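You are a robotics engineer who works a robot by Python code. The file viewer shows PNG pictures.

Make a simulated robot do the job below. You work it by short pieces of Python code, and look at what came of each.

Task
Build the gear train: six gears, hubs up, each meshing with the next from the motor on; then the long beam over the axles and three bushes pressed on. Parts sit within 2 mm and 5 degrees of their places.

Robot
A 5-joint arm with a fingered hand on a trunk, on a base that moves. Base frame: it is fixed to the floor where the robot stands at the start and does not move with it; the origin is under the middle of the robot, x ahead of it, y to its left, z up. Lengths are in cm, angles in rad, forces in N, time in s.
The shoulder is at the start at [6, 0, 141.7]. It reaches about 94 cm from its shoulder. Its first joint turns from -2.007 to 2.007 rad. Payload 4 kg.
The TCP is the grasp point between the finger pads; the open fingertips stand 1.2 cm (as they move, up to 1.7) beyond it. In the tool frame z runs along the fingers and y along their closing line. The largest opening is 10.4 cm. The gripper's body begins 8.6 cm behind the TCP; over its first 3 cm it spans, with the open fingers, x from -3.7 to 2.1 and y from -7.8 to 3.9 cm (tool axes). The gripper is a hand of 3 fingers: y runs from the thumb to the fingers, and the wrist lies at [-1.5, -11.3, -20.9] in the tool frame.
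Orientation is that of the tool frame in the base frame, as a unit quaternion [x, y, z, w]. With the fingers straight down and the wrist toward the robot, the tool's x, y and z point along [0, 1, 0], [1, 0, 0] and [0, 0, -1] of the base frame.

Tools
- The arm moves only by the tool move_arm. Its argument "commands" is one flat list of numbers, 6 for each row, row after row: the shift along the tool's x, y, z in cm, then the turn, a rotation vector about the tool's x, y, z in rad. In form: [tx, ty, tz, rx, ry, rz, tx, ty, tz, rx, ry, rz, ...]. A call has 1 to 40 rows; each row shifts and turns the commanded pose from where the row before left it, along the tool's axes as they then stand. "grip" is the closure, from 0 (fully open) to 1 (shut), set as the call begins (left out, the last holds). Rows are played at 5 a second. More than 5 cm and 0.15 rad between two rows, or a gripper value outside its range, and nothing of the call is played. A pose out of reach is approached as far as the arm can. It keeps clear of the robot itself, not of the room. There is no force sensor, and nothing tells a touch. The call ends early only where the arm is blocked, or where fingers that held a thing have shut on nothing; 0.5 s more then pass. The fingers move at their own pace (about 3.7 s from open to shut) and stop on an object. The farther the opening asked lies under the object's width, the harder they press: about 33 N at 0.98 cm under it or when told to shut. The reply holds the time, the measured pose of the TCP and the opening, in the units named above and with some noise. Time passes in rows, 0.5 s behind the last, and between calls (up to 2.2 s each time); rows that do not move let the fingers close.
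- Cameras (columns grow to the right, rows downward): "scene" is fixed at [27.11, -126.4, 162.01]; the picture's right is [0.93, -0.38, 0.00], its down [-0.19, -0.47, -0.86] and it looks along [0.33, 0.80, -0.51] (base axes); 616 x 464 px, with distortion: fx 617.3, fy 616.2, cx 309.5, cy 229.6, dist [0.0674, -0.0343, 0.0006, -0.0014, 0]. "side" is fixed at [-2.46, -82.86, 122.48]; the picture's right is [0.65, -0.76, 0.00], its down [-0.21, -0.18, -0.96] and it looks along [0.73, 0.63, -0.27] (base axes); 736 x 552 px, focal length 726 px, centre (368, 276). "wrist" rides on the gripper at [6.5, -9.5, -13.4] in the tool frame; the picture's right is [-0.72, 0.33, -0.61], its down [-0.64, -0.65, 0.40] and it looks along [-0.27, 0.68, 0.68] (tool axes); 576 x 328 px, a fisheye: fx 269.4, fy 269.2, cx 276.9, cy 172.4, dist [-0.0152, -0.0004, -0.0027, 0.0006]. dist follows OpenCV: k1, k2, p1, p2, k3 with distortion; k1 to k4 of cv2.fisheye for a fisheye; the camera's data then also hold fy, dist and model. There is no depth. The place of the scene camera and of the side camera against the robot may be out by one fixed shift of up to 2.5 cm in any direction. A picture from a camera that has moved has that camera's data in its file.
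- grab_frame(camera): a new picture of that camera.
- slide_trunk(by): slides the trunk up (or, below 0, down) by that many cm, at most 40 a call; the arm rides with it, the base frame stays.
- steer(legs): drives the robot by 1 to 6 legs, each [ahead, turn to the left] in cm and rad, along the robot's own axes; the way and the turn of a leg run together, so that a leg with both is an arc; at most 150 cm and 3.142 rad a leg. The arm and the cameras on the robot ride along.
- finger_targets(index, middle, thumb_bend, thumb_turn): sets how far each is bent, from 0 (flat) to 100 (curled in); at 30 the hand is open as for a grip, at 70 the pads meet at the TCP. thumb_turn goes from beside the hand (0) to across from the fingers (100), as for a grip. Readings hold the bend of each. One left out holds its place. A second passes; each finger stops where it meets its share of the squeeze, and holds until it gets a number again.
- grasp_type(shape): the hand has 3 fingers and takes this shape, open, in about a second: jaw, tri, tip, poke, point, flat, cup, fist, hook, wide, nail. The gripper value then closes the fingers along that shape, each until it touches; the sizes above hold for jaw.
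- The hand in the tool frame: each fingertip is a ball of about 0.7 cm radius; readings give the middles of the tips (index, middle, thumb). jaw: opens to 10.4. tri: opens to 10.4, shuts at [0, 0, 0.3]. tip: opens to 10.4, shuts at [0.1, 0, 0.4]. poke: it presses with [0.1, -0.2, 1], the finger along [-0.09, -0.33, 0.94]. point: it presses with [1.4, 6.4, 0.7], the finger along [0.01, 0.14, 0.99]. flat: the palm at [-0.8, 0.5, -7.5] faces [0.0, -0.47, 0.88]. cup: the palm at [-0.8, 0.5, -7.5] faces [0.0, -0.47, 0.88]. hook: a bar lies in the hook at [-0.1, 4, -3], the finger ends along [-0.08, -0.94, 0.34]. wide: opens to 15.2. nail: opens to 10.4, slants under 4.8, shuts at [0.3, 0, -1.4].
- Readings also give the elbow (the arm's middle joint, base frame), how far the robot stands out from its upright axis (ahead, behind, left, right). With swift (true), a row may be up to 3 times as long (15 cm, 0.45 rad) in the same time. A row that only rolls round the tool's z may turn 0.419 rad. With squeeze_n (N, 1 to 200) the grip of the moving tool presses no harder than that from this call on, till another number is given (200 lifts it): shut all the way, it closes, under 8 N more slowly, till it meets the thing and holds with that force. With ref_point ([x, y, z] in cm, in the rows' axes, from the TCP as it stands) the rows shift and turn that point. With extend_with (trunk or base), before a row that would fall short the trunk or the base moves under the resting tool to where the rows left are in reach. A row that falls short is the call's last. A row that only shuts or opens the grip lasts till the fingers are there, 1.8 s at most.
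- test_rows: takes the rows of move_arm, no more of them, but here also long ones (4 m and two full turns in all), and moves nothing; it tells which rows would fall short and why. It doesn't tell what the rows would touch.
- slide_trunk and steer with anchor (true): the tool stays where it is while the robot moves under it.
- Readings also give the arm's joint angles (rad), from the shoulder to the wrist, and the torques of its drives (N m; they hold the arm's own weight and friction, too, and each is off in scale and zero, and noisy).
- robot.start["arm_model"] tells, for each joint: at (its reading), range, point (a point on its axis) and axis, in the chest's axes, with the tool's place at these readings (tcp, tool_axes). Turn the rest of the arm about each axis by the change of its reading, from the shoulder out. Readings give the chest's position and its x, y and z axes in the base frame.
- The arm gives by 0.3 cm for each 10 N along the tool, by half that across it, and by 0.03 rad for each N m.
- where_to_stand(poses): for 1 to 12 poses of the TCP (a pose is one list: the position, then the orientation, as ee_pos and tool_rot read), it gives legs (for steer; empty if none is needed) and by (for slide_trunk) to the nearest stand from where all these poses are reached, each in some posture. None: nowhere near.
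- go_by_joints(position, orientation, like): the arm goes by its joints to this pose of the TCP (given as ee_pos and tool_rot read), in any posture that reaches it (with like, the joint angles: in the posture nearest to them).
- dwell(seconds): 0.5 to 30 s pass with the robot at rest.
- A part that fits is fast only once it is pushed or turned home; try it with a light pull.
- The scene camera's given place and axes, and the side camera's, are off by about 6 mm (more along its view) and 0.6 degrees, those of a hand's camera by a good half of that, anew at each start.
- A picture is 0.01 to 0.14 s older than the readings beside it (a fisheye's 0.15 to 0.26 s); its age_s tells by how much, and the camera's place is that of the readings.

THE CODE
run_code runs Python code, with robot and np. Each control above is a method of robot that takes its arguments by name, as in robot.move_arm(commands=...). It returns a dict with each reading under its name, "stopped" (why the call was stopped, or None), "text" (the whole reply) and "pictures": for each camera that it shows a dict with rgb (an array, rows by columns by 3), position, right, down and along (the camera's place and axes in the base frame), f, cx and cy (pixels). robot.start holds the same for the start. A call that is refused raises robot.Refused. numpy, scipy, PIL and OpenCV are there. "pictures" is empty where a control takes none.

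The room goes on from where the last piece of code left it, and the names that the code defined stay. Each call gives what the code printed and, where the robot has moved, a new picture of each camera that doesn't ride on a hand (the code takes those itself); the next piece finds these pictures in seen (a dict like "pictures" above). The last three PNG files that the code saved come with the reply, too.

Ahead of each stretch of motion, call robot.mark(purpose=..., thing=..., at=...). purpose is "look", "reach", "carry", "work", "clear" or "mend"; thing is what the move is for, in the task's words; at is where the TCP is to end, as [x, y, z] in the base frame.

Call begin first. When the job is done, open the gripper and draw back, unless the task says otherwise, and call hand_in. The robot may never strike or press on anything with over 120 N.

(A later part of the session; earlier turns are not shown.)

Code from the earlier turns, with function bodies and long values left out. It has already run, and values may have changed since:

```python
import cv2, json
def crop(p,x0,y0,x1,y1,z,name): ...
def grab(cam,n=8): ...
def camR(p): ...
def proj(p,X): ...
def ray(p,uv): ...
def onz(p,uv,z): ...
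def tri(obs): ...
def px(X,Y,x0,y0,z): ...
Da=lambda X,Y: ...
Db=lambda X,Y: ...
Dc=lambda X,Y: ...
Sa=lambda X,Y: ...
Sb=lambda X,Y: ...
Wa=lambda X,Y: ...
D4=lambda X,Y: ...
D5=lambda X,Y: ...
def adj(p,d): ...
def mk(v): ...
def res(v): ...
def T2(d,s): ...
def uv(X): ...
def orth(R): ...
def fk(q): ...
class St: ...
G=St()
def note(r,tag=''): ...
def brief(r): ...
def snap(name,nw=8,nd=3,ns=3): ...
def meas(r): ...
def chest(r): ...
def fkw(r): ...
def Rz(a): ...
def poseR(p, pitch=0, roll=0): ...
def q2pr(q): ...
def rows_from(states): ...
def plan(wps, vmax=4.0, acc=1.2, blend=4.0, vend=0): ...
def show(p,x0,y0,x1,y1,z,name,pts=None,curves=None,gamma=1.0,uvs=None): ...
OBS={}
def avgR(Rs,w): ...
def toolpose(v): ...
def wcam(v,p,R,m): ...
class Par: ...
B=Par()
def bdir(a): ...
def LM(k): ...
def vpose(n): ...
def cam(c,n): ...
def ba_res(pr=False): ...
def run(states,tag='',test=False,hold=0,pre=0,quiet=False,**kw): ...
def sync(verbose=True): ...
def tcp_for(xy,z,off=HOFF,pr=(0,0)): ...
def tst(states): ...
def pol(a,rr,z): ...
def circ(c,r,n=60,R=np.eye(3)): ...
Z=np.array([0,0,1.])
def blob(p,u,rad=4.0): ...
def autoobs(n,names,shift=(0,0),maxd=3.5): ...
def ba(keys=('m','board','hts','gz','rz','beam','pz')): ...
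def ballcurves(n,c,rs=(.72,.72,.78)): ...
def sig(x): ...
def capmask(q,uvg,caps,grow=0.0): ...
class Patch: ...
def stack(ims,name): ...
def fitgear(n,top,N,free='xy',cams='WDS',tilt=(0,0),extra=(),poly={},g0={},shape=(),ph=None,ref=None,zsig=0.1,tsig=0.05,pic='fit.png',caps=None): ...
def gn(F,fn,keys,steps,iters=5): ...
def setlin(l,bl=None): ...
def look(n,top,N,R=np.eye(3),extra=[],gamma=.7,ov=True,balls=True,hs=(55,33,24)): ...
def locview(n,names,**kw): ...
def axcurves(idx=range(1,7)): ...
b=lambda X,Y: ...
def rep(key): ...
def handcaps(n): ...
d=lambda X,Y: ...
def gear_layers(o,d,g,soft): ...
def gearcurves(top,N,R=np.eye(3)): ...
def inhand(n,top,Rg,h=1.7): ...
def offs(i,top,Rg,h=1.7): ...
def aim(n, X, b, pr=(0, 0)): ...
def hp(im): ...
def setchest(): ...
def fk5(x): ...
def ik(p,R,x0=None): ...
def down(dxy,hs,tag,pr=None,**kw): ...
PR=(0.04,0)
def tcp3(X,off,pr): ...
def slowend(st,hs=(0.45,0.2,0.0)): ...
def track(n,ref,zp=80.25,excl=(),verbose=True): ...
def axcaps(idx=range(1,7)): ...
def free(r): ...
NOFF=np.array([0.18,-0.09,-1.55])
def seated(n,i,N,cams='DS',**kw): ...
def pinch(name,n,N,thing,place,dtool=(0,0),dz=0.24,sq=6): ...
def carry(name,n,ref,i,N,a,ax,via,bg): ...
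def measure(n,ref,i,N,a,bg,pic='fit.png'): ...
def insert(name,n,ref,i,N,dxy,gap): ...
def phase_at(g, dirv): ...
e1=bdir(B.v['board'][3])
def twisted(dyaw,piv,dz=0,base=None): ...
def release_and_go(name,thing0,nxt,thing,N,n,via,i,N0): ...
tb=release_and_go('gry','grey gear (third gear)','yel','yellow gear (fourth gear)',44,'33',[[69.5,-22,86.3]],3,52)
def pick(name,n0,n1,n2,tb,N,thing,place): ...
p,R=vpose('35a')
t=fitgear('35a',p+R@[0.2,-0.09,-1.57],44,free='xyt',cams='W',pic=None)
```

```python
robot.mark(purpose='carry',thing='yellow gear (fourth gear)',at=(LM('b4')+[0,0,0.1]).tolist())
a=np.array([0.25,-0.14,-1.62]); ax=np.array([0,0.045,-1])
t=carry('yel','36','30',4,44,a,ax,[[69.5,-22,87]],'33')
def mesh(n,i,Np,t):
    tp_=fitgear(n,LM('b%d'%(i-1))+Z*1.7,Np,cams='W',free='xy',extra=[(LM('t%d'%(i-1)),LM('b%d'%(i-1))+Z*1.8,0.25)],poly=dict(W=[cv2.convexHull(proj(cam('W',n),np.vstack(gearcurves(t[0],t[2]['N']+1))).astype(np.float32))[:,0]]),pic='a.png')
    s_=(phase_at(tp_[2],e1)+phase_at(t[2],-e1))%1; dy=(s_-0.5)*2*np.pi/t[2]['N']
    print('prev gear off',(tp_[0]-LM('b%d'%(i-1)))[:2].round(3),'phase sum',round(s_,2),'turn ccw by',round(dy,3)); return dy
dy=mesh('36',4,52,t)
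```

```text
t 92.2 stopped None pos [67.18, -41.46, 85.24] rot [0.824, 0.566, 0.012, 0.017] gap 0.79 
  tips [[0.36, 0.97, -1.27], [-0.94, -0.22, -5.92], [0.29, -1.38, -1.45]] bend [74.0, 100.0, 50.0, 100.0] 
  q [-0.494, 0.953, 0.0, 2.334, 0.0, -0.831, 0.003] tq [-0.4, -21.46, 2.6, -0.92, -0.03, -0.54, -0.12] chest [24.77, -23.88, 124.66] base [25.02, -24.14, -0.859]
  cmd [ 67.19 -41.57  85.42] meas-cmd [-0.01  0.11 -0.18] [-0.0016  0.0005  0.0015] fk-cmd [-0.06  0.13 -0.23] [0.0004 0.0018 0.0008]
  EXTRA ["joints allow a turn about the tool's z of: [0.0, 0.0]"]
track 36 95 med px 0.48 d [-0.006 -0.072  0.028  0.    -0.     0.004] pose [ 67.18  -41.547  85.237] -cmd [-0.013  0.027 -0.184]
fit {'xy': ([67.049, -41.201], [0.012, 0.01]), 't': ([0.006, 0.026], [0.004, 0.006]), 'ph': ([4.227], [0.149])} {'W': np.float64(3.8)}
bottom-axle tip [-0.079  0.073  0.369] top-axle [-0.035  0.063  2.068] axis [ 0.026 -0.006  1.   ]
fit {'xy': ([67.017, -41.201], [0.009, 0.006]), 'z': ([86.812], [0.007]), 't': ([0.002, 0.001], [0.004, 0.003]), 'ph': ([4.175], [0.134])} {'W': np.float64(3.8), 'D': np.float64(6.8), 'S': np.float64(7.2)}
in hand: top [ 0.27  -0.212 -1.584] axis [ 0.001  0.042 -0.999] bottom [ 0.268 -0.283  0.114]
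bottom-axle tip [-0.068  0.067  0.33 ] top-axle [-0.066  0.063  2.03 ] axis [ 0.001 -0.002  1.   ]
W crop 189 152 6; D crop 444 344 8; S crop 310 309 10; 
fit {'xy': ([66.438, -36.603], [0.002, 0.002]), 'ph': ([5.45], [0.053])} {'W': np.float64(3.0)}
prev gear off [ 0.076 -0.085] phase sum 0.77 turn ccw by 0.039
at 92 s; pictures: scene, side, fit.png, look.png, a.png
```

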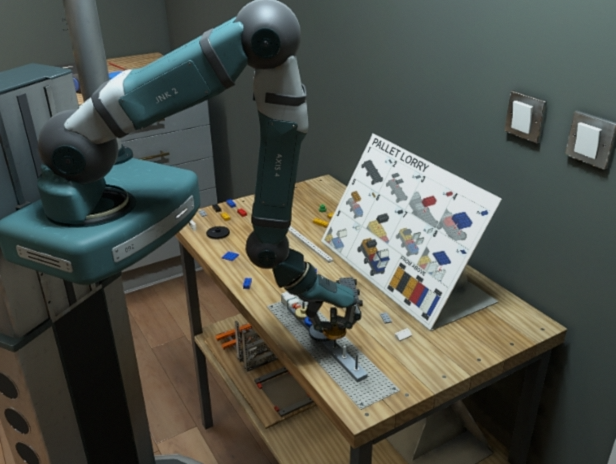

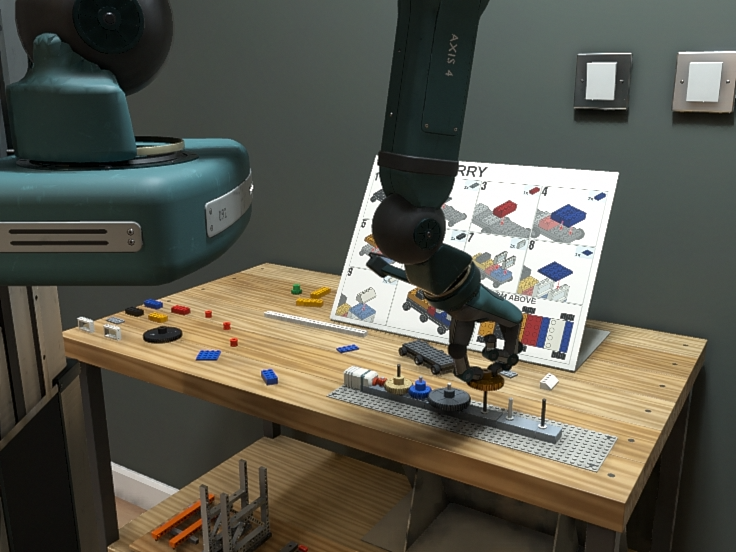

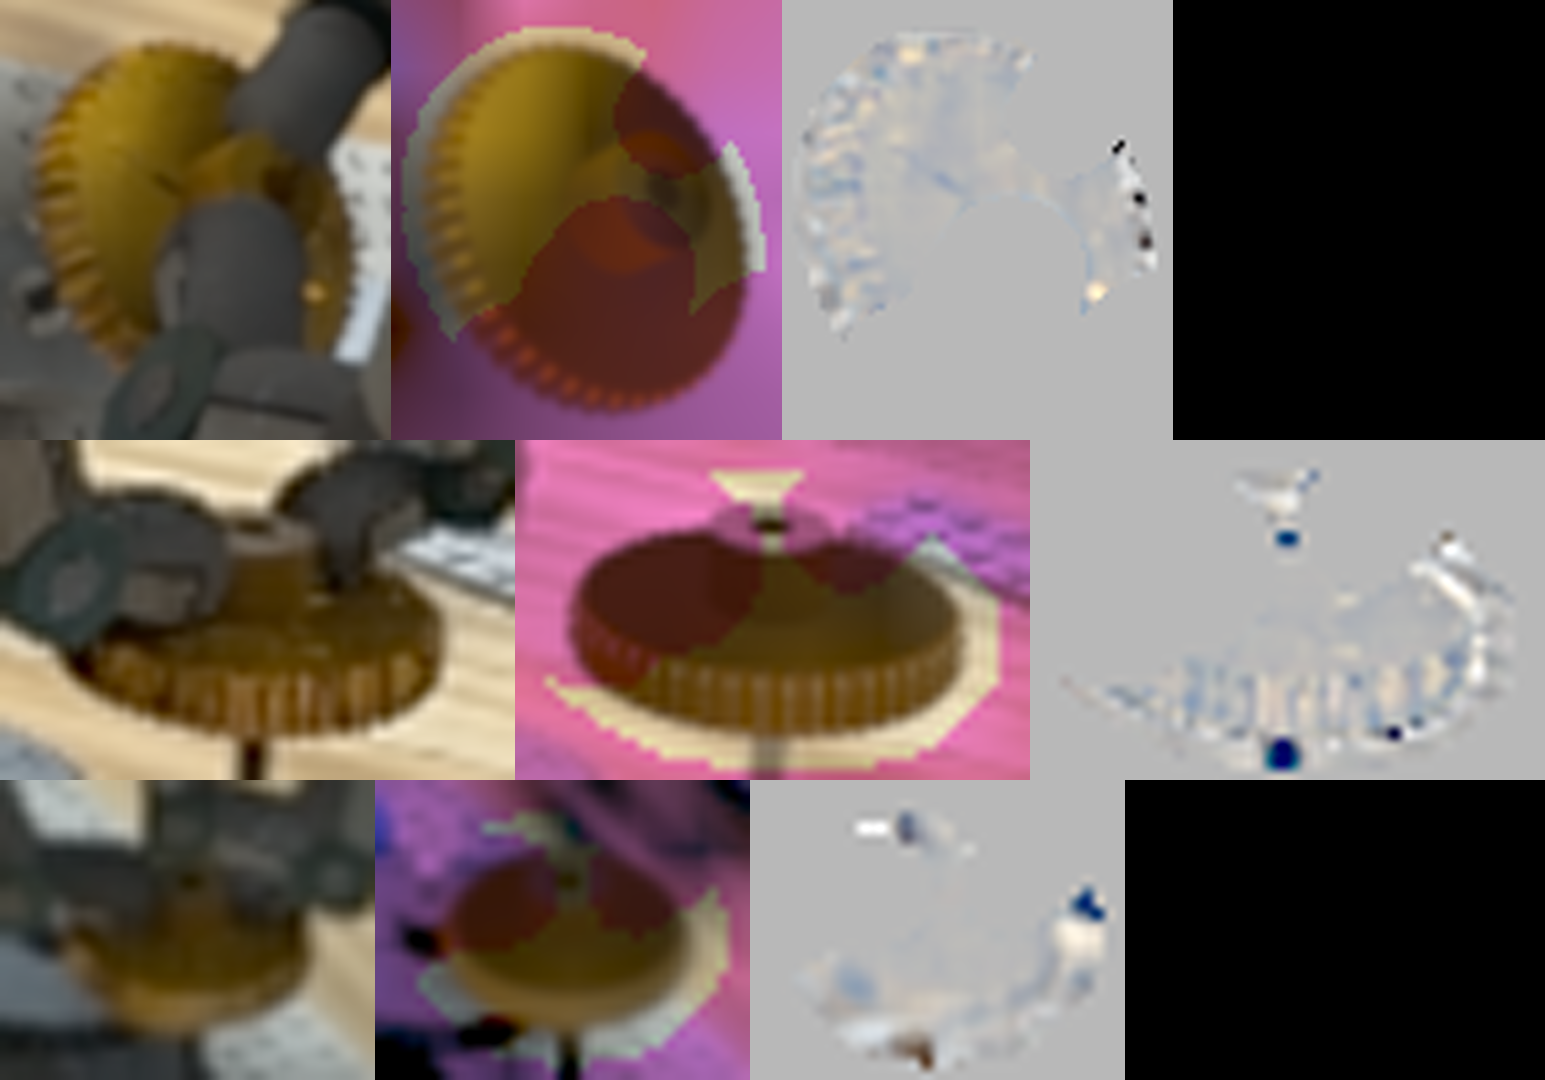

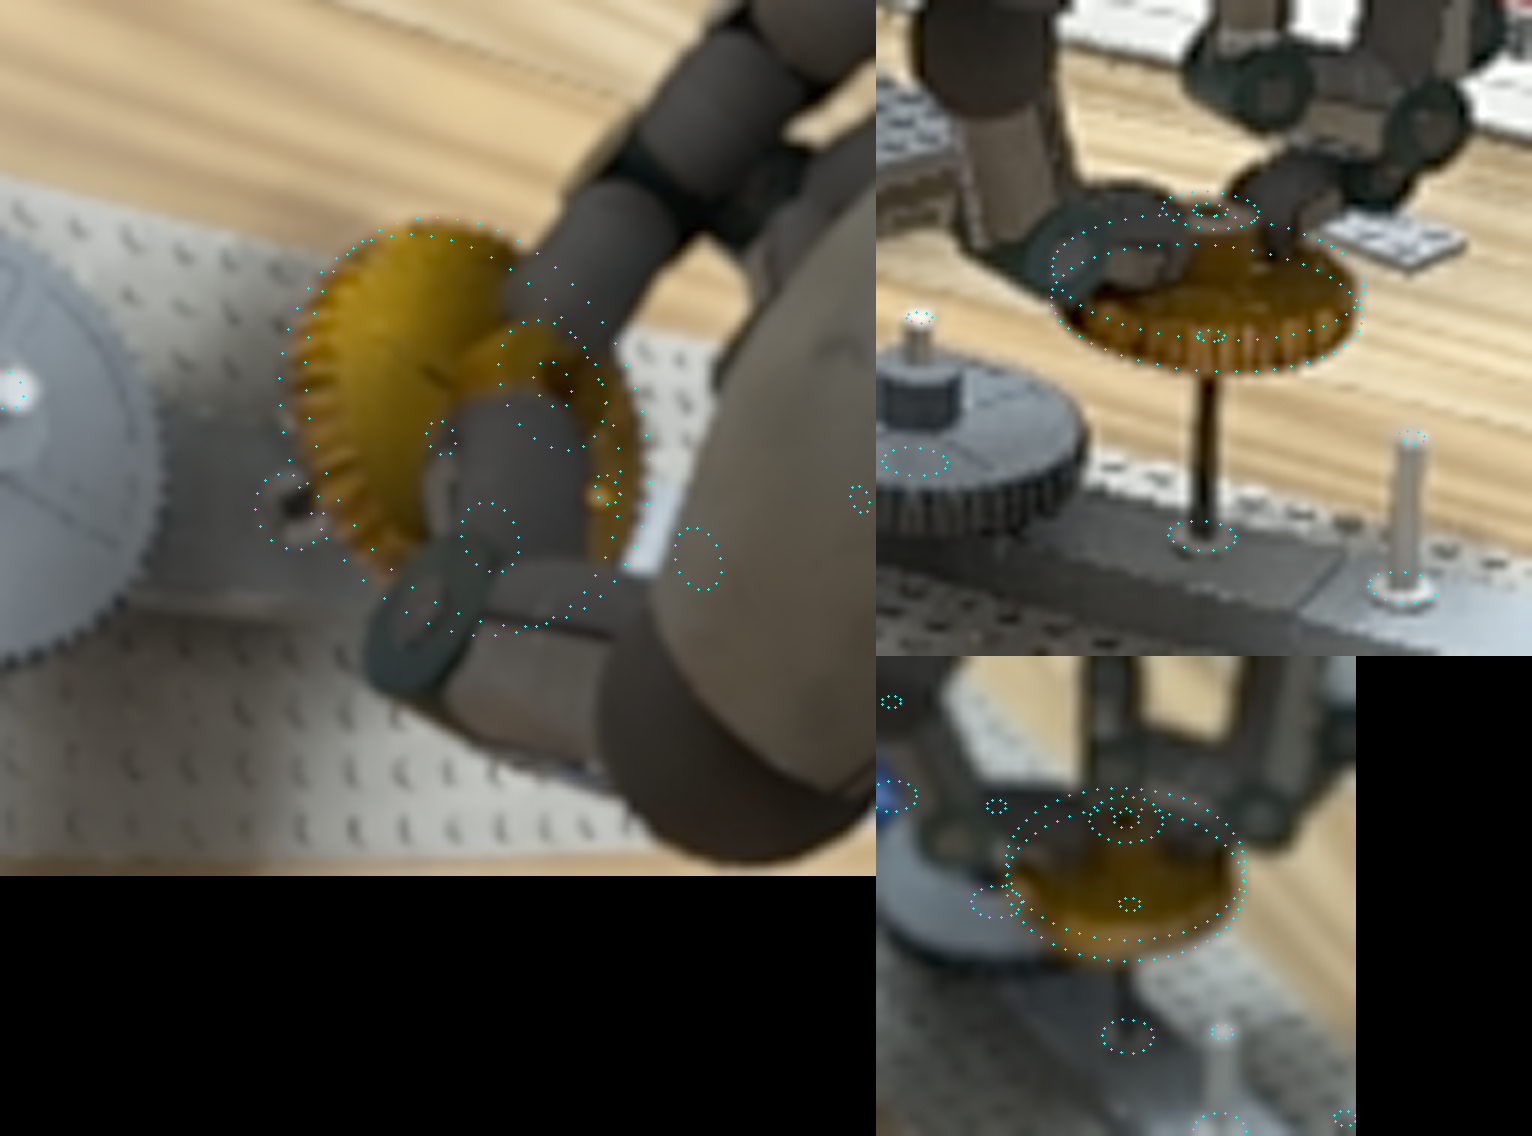

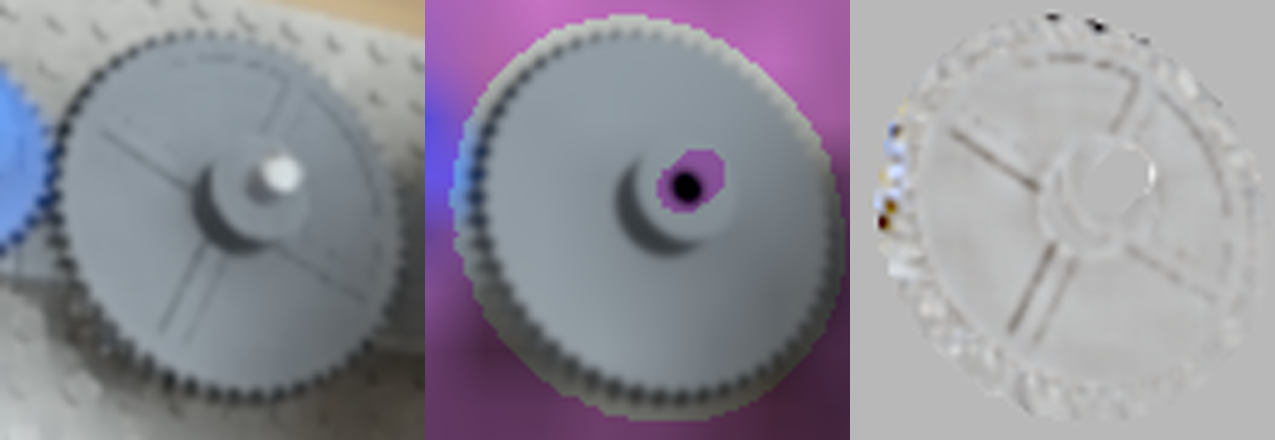

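```python
_LM=LM
def LM(k):
    if k[0]=='g' and k[1:].isdigit(): return _LM('b'+k[1:])+Z*1.0
    return _LM(k)
NS=(36,28,52,44,20,60)
def anchor(n,idx,held=None,more={}):
    B.add('v'+n,np.zeros(6),[.06]*3+[.001]*3); B.v['v'+n]=np.zeros(6); w=cam('W',n); o=dict(more)
    for i in idx:
        X=LM('b%d'%i)+Z*1.7; u=proj(w,X)[0]
        if not(25<u[0]<560 and 15<u[1]<315): continue
        pl=[] if held is None else [cv2.convexHull(proj(w,held).astype(np.float32))[:,0]]
        t_=fitgear(n,X,NS[i-1],cams='W',free='xy',extra=[(LM('t%d'%i),LM('b%d'%i)+Z*1.8,0.27)],poly=dict(W=pl),pic=None)
        o['g%d'%i]=proj(w,t_[0]-Z*0.7)[0]
    OBS[('W',n)]=o; locview(n,[]); rep(('W',n))
anchor('36',[1,2,3],np.vstack(gearcurves(t[0],45)),dict(b4=px(295,510,189,152,6)))
def remeasure(n,i,N,top,bg):
    t=fitgear(n,top,N,free='xyzt',tsig=.1,ref=bg,pic=None); inhand(n,*t[:2]); offs(i,*t[:2])
    look(n,t[0]-Z*1.5,0,extra=gearcurves(t[0],N,t[1])+axcurves(),balls=False,hs=(73,41,24)); return t
t=remeasure('36',4,44,t[0],'33'); dy=mesh('36',4,52,t)
```

```text
fit {'xy': ([65.363, -29.41], [0.002, 0.002]), 'ph': ([1.697], [0.065])} {'W': np.float64(6.8)}
fit {'xy': ([65.825, -32.537], [0.003, 0.003]), 'ph': ([4.701], [0.097])} {'W': np.float64(6.5)}
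fit {'xy': ([66.45, -36.524], [0.002, 0.002]), 'ph': ([5.257], [0.054])} {'W': np.float64(3.1)}

view 36 [-0.062 -0.004 -0.005 -0.    -0.     0.001] rms 0.25 pose [ 67.12 -41.48  85.2 ] -cmd [-0.07  0.09 -0.22]
{'b4': [0.1, -0.4], 'g1': [-0.3, 0.1], 'g2': [0.3, 0.1], 'g3': [-0.2, 0.3]}
fit {'xy': ([67.029, -41.16], [0.007, 0.005]), 'z': ([86.768], [0.006]), 't': ([-0.0, 0.027], [0.003, 0.002]), 'ph': ([4.027], [0.12])} {'W': np.float64(3.8), 'D': np.float64(5.5), 'S': np.float64(6.7)}
in hand: top [ 0.268 -0.14  -1.571] axis [ 0.012  0.065 -0.998] bottom [ 0.247 -0.251  0.125]
bottom-axle tip [-0.101  0.104  0.286] top-axle [-0.054  0.104  1.986] axis [0.027 0.    1.   ]
W crop 190 151 6; D crop 443 344 8; S crop 310 309 10; 
fit {'xy': ([66.382, -36.528], [0.002, 0.002]), 'ph': ([5.293], [0.054])} {'W': np.float64(3.1)}
prev gear off [ 0.02  -0.009] phase sum 0.82 turn ccw by 0.046
at 92 s; pictures: look.png, a.png
```

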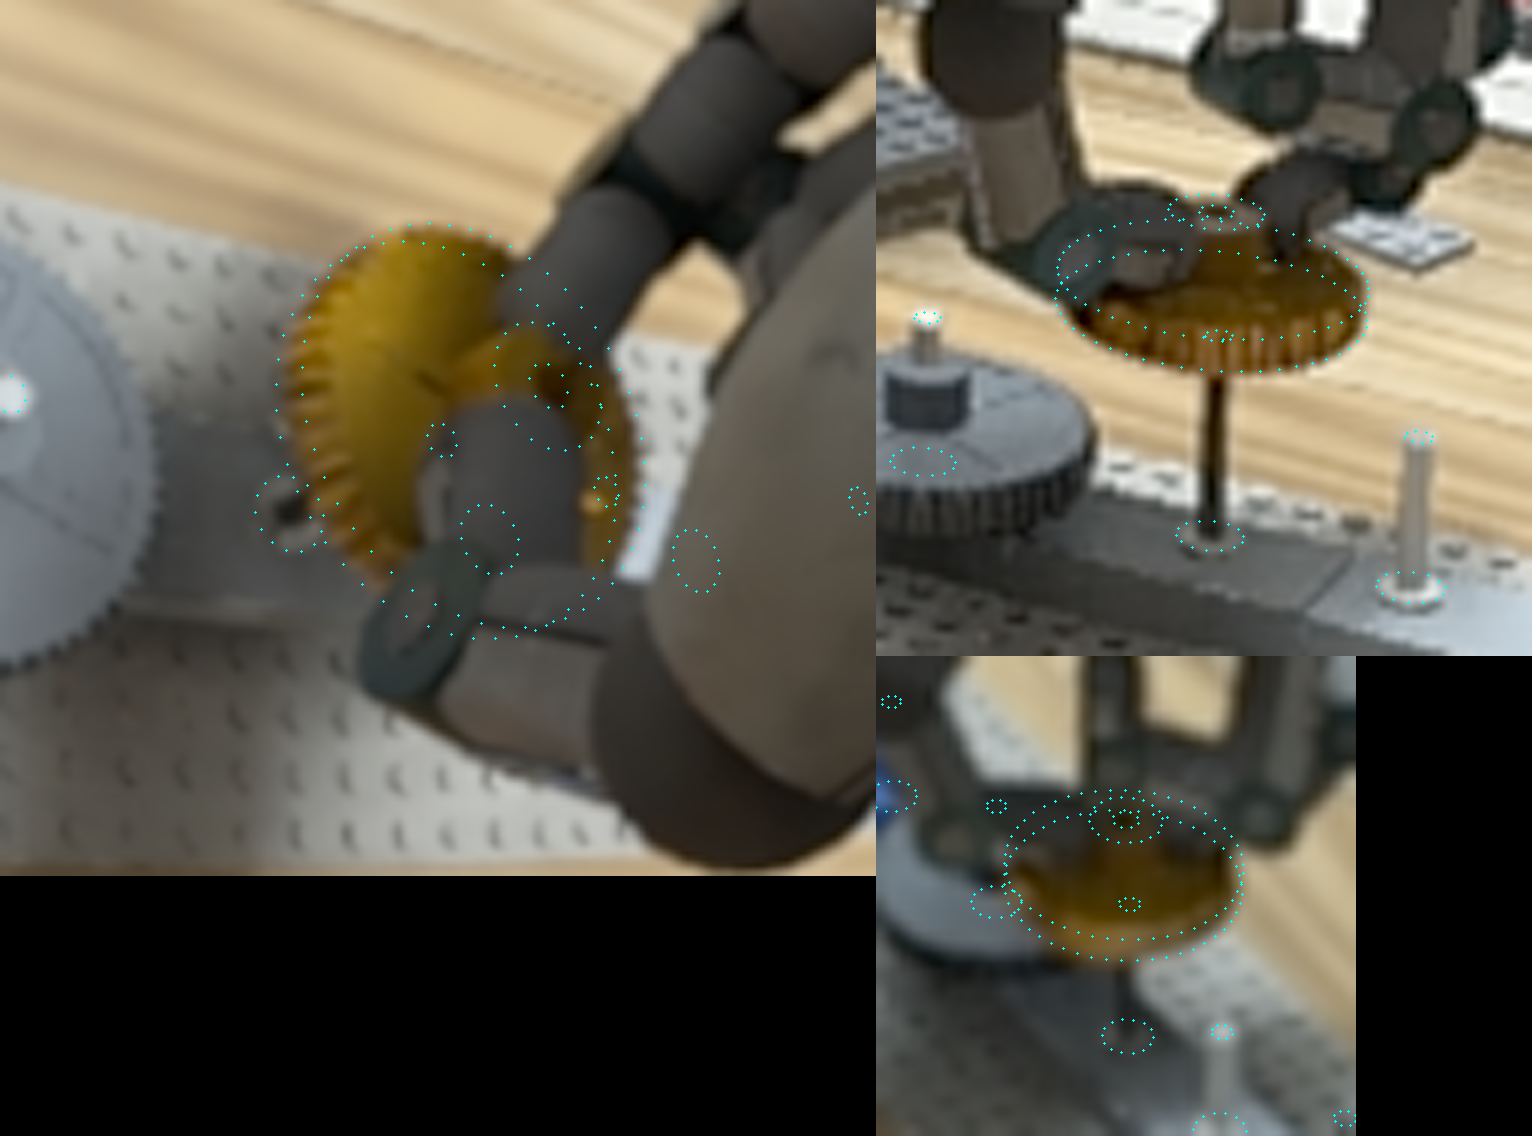

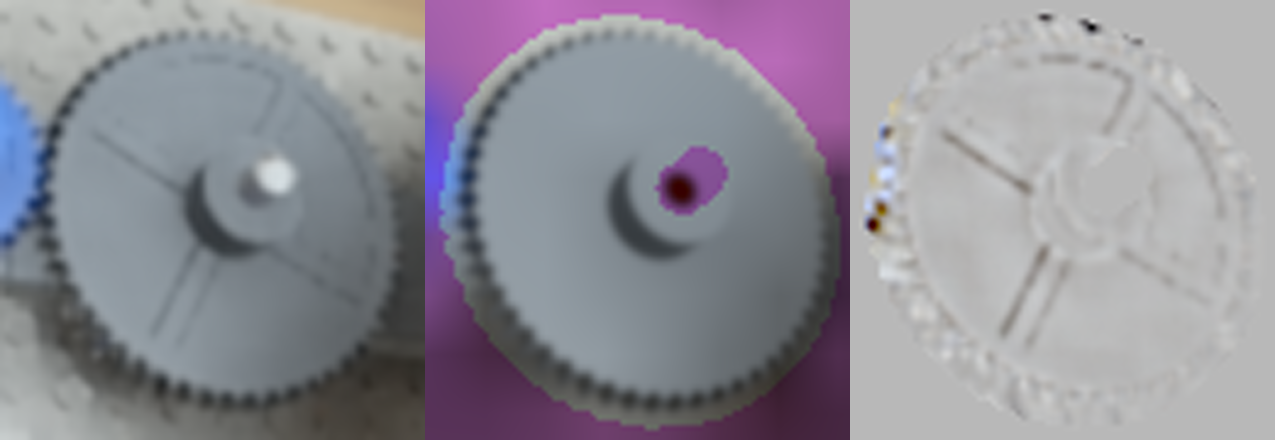

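```python
def insert(name,n,ref,i,N,dxy,gap,dyaw,piv,stage=0):
    r=G.r
    if stage==0: r=down(dxy,(gap*.3,gap-0.1,gap+0.13,gap+0.35),name+'_in1',hold=2)
    if free(r):
        h=G.p[2]-82.05; hs=[x for x in (0.4,0.95,1.5) if x<h-0.6]+[h-0.45,h-0.22,h]
        r=run([twisted(dyaw*min(1,x/(h-0.45)),piv,-x) for x in hs],name+'_in2',hold=1)
        if free(r): r=down((0,0),(0.2,0.40),name+'_seat',hold=2)
    snap(n,nw=8); track(n,ref)
    look(n,LM('b%d'%i)+Z*1.2,0,extra=gearcurves(LM('b%d'%i)+Z*1.7,N)+axcurves([i]),balls=False,hs=(73,41,24))
insert('yel','37','36',4,44,(0.065,-0.07),0.42,0.042,np.array([0.26,-0.2,-1.1]))
```

```text
t 93.5 stopped None pos [67.2, -41.61, 84.5] rot [0.825, 0.565, 0.011, 0.017] gap 0.79 
  tips [[0.36, 0.97, -1.27], [-0.94, -0.22, -5.92], [0.29, -1.38, -1.45]] bend [74.0, 100.0, 50.0, 100.0] 
  q [-0.49, 0.979, 0.0, 2.316, 0.0, -0.84, 0.002] tq [-0.03, -21.5, 2.61, -1.03, -0.02, -0.53, -0.13] chest [24.77, -23.88, 124.66] base [25.02, -24.14, -0.859]
  cmd [ 67.26 -41.64  84.65] meas-cmd [-0.06  0.03 -0.15] [-0.0005 -0.0012  0.0032] fk-cmd [-0.03 -0.01 -0.21] [-0.0007  0.001   0.0029]
  EXTRA ["joints allow a turn about the tool's z of: [0.0, 0.0]"]
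t 95.0 stopped None pos [67.16, -41.77, 82.05] rot [0.811, 0.584, -0.002, 0.026] gap 0.77 
  tips [[0.34, 1.02, -1.42], [-0.94, -0.22, -5.92], [0.29, -1.38, -1.45]] bend [75.0, 100.0, 50.0, 100.0] 
  q [-0.49, 1.058, 0.0, 2.267, 0.0, -0.869, -0.052] tq [1.11, -21.12, 2.38, -0.81, -0.03, -0.54, -0.27] chest [24.8, -23.92, 124.74] base [25.02, -24.13, -0.859]
  cmd [ 67.26 -41.67  82.06] meas-cmd [-0.1  -0.1  -0.01] [-0.0005 -0.0023 -0.0013] fk-cmd [-0.06 -0.22  0.03] [ 0.0004 -0.0022  0.0028]
  EXTRA ["joints allow a turn about the tool's z of: [0.0, 0.0]"]
t 96.1 stopped None pos [67.2, -41.67, 81.68] rot [0.811, 0.584, -0.001, 0.025] gap 0.77 
  tips [[0.34, 1.02, -1.42], [-0.94, -0.22, -5.92], [0.3, -1.24, -1.48]] bend [74.0, 100.0, 50.0, 100.0] 
  q [-0.494, 1.072, 0.0, 2.26, 0.0, -0.876, -0.051] tq [-0.14, -20.6, 2.45, 0.77, -0.05, 0.02, -0.14] chest [24.81, -23.96, 124.74] base [25.02, -24.14, -0.859]
  cmd [ 67.26 -41.67  81.66] meas-cmd [-0.06 -0.    0.02] [-0.0001  0.0005 -0.0013] fk-cmd [-0.07 -0.08  0.  ] [ 0.0005 -0.0012  0.0001]
  EXTRA ["joints allow a turn about the tool's z of: [0.0, 0.0]"]
track 37 107 med px 0.26 d [-0.069 -0.014 -0.03  -0.    -0.     0.   ] pose [ 67.139 -41.697  81.632] -cmd [-0.122 -0.027 -0.027]
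W crop 198 145 6; D crop 444 363 8; S crop 311 319 10;
at 96 s; pictures: scene, side, look.png
```

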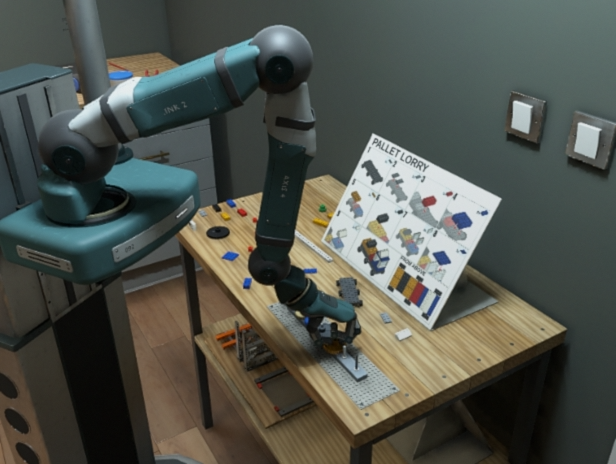

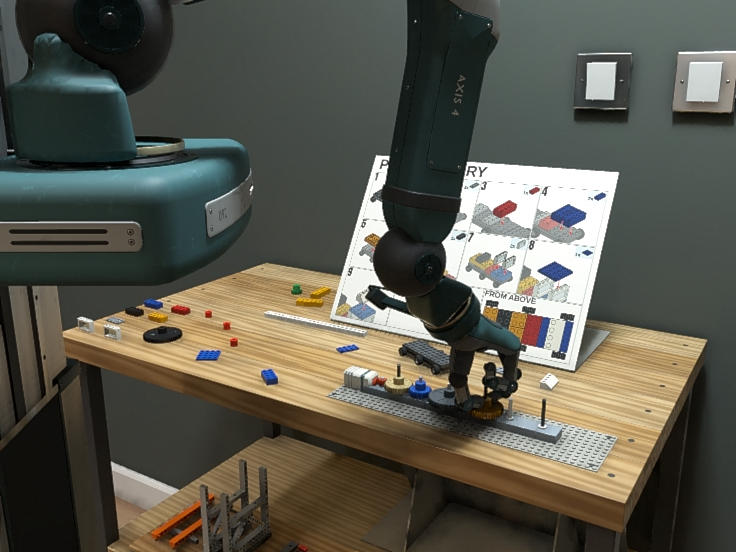

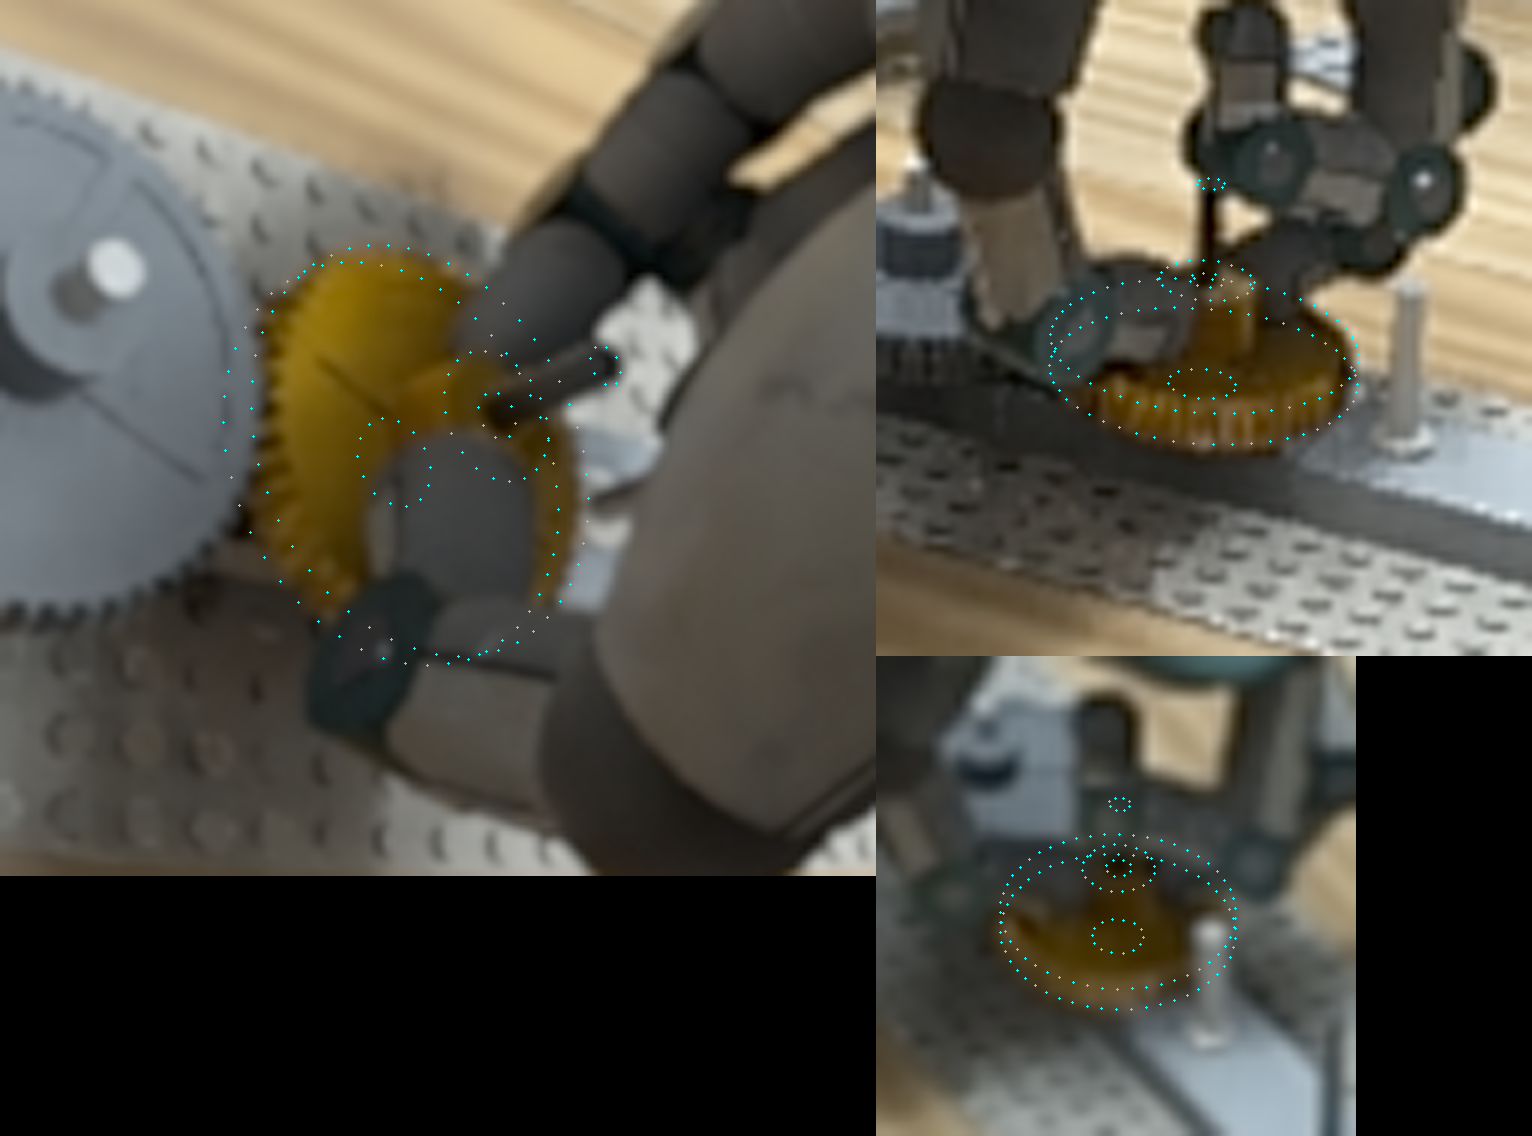

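```python
print(onz(cam('W','33'),[(270,39),(296,60),(285,37),(300,38)],81.0).round(1))
tb=release_and_go('yel','yellow gear (fourth gear)','grn','green gear (fifth gear)',20,'38',[[70.5,-22,86.5],[75.5,0,86]],4,44)
look('38',tb,20)
```

```text
[[83.7  9.  81. ]
 [86.4  5.3 81. ]
 [88.2  9.9 81. ]
 [92.9 10.4 81. ]]
  cmd [ 67.26 -41.67  81.66] meas-cmd [-0.12  0.01 -0.11] [-0.0001  0.0005 -0.0013] fk-cmd [-0.15 -0.04  0.02] [0.0003 0.0001 0.0015]
  EXTRA ["joints allow a turn about the tool's z of: [0.0, 0.0]"]
t 102.4 stopped None pos [89.25, 14.14, 82.12] rot [0.469, 0.883, 0.017, 0.009] gap 3.17 
  tips [[0.22, 2.31, -1.4], [-0.92, -0.37, -4.82], [0.22, -2.43, -1.53]] bend [70.0, 93.0, 50.0, 100.0] 
  q [-1.452, 1.449, 0.0, 0.911, 0.0, 0.096, 0.0] tq [-0.41, -33.58, 2.41, -7.35, -0.01, -0.6, -0.11] chest [24.8, -23.95, 124.74] base [25.02, -24.14, -0.859]
  cmd [89.01 14.25 82.03] meas-cmd [ 0.24 -0.11  0.09] [ 0.0015 -0.      0.0021] fk-cmd [ 0.13 -0.11  0.12] [ 0.0006 -0.0001  0.0022]
  EXTRA ["joints allow a turn about the tool's z of: [0.0, 0.0]"]
fit {'xy': ([88.849, 14.185], [0.006, 0.007]), 'ph': ([3.371], [0.261])} {'W': 2.0}
in hand: top [ 0.185 -0.31   0.405] axis [ 0.001  0.039 -0.999] bottom [ 0.184 -0.377  2.103]
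[ 0.0679958  -0.12905262  0.        ]
fit {'xy': ([67.054, -41.273], [0.02, 0.014]), 'z': ([83.2], [0.013]), 't': ([0.007, -0.014], [0.004, 0.004]), 'ph': ([4.514], [0.289])} {'D': np.float64(9.9), 'S': np.float64(7.6)}
seated 4 [-0.029 -0.01  -0.011]
W crop 204 173 8; D crop 264 254 10; S crop 299 183 10;
at 102 s; pictures: scene, side, a.png, w.png, look.png
```

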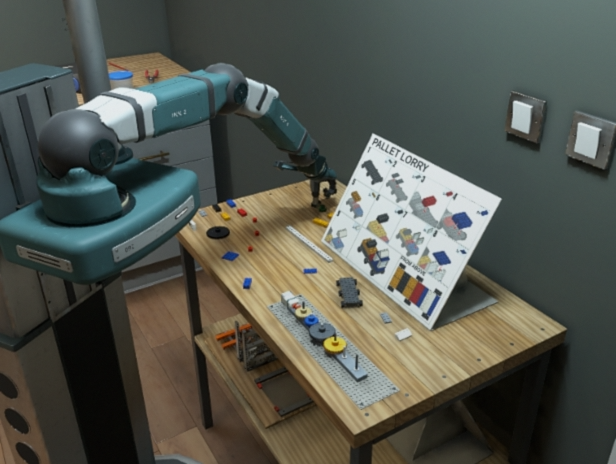

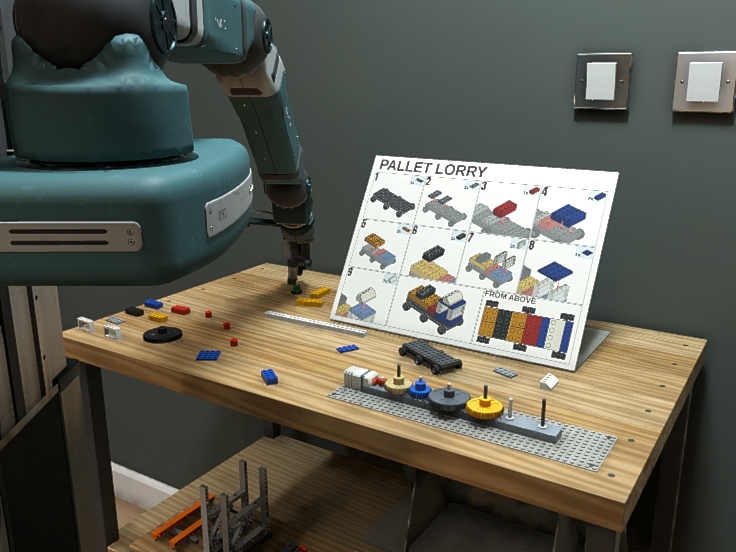

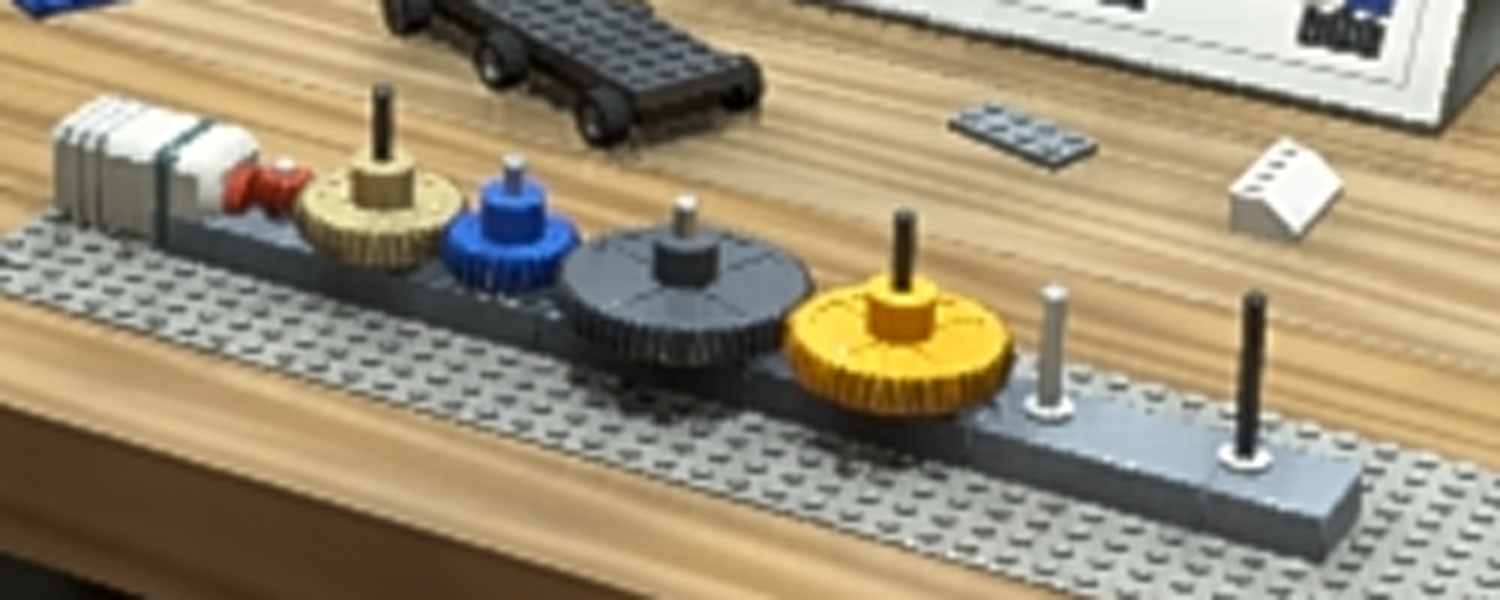

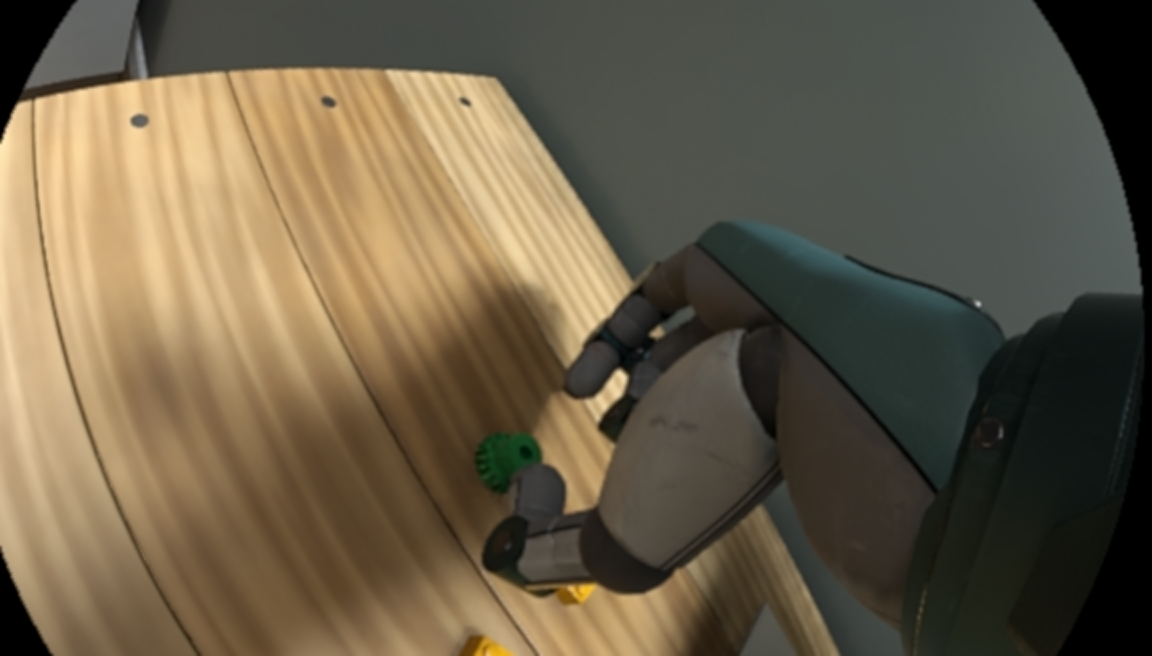

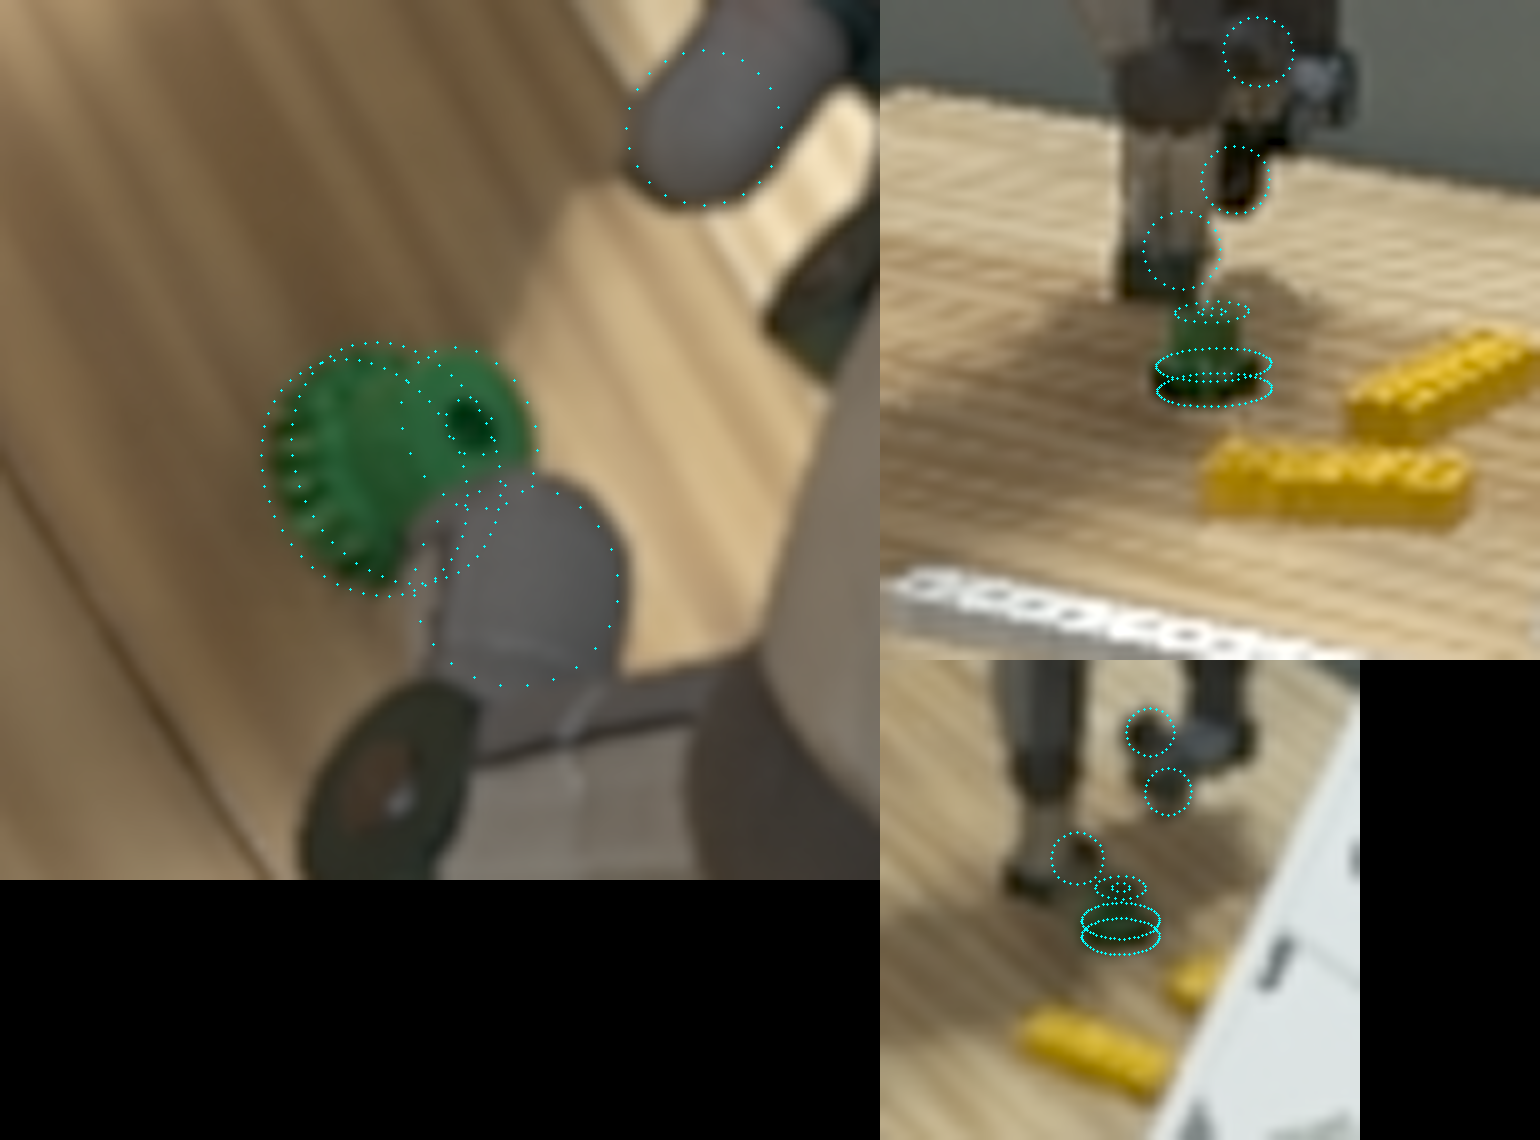

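```python
def pinch(name,n,N,thing,place,dtool=(0,0),dz=0.24,sq=6,lift=True):
    d=G.R@[dtool[0],dtool[1],0]
    r=down(d[:2],(dz*.45,dz),name+'_close',grip=1.0,squeeze_n=sq,hold=7)
    assert 0.55<r['finger_gap']<1.3
    robot.mark(purpose='carry',thing=thing,at=(place+[0,0,0.1]).tolist())
    if lift: r=down((0,0),(-0.4,-1.0,-1.5),name+'_lift',hold=1)
    snap(n,nd=1,ns=1); p,R=vpose(n); top=p+R@[0.2,-0.09,-1.57]
    t=fitgear(n,top,N,free='xyt',cams='W',tsig=.1,pic=None); a=inhand(n,*t[:2]); look(n,t[0],N,t[1]); return a
def pick(name,n0,n1,n2,tb,N,thing,place,deep=1.66,lift=True):
    w=aim(n0,tb,NOFF,PR); w0=tcp3(tb,NOFF,PR); w=(3*w+w0)/4; w[2]=tb[2]-1.55+0.2
    run(plan([w],acc=0.5,vmax=0.8),name+'_down',grip=0.79,hold=3); snap(n1,nd=1,ns=1)
    t=fitgear(n1,tb,N,free='xy',cams='W',pic=None); a,_=inhand(n1,*t[:2])
    assert np.linalg.norm(a[:2]-NOFF[:2])<0.28
    return pinch(name,n2,N,thing,place,0.8*(a[:2]-NOFF[:2]),float(np.clip(a[2]+deep,0.12,0.4)),lift=lift)
a,ax=pick('grn','38','39','40',tb,20,'green gear (fifth gear)',LM('b5'),deep=1.6)
```

```text
t 103.9 stopped None pos [88.93, 14.07, 80.33] rot [0.469, 0.883, 0.017, 0.009] gap 2.19 
  tips [[0.15, 1.76, -1.41], [-0.9, -0.37, -4.74], [0.24, -1.85, -1.47]] bend [72.0, 93.0, 50.0, 100.0] 
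  q [-1.452, 1.494, 0.0, 0.874, 0.0, 0.087, 0.0] tq [-0.33, -33.27, 2.44, -7.57, -0.03, -0.55, -0.13] chest [24.8, -23.95, 124.74] base [25.02, -24.14, -0.859]
  cmd [88.93 14.16 80.38] meas-cmd [-0.   -0.09 -0.05] [ 0.0015 -0.      0.0016] fk-cmd [ 0.06 -0.12  0.03] [-0.0005 -0.0001  0.0019]
  EXTRA ["joints allow a turn about the tool's z of: [0.0, 0.0]"]
fit {'xy': ([88.853, 14.199], [0.006, 0.005]), 'ph': ([3.293], [0.225])} {'W': 2.0}
in hand: top [ 0.166  0.007 -1.344] axis [-0.     0.04  -0.999] bottom [ 0.167 -0.06   0.355]
t 105.8 stopped None pos [88.88, 14.16, 80.14] rot [0.469, 0.883, 0.017, 0.009] gap 1.05 
  tips [[0.32, 1.06, -1.37], [-0.81, -0.29, -5.56], [0.36, -1.4, -1.46]] bend [74.0, 99.0, 50.0, 100.0] 
  q [-1.452, 1.504, 0.0, 0.859, 0.0, 0.093, 0.0] tq [-0.21, -30.21, 2.42, -6.69, -0.02, -0.2, -0.13] chest [24.77, -23.97, 124.74] base [25.02, -24.14, -0.859]
  cmd [89.   14.2  80.12] meas-cmd [-0.12 -0.04  0.02] [ 0.0015 -0.      0.0015] fk-cmd [ 0.04 -0.12  0.09] [ 0.0002 -0.      0.0017]
  EXTRA ["joints allow a turn about the tool's z of: [0.0, 0.0]"]
t 106.8 stopped None pos [88.97, 14.2, 81.41] rot [0.469, 0.883, 0.017, 0.009] gap 1.01 
  tips [[0.32, 1.06, -1.37], [-0.8, -0.31, -5.9], [0.36, -1.4, -1.46]] bend [74.0, 100.0, 50.0, 100.0] 
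  q [-1.452, 1.464, 0.0, 0.902, 0.0, 0.091, 0.0] tq [-0.41, -32.47, 2.62, -8.01, -0.02, -0.43, -0.11] chest [24.79, -23.95, 124.74] base [25.02, -24.13, -0.859]
  cmd [89.   14.2  81.62] meas-cmd [-0.03  0.   -0.21] [ 0.0015 -0.      0.0015] fk-cmd [ 0.   -0.14 -0.15] [ 0.0014 -0.0001  0.0017]
  EXTRA ["joints allow a turn about the tool's z of: [0.0, 0.0]"]
fit {'xy': ([88.837, 14.234], [0.012, 0.006]), 't': ([0.022, -0.002], [0.01, 0.016]), 'ph': ([3.805], [0.3])} {'W': 2.0}
in hand: top [ 0.187 -0.017 -1.567] axis [-0.017  0.025 -1.   ] bottom [ 0.217 -0.06   0.132]
W crop 223 161 8; D crop 263 247 10; S crop 298 178 10;
at 107 s; pictures: scene, side, look.png
```

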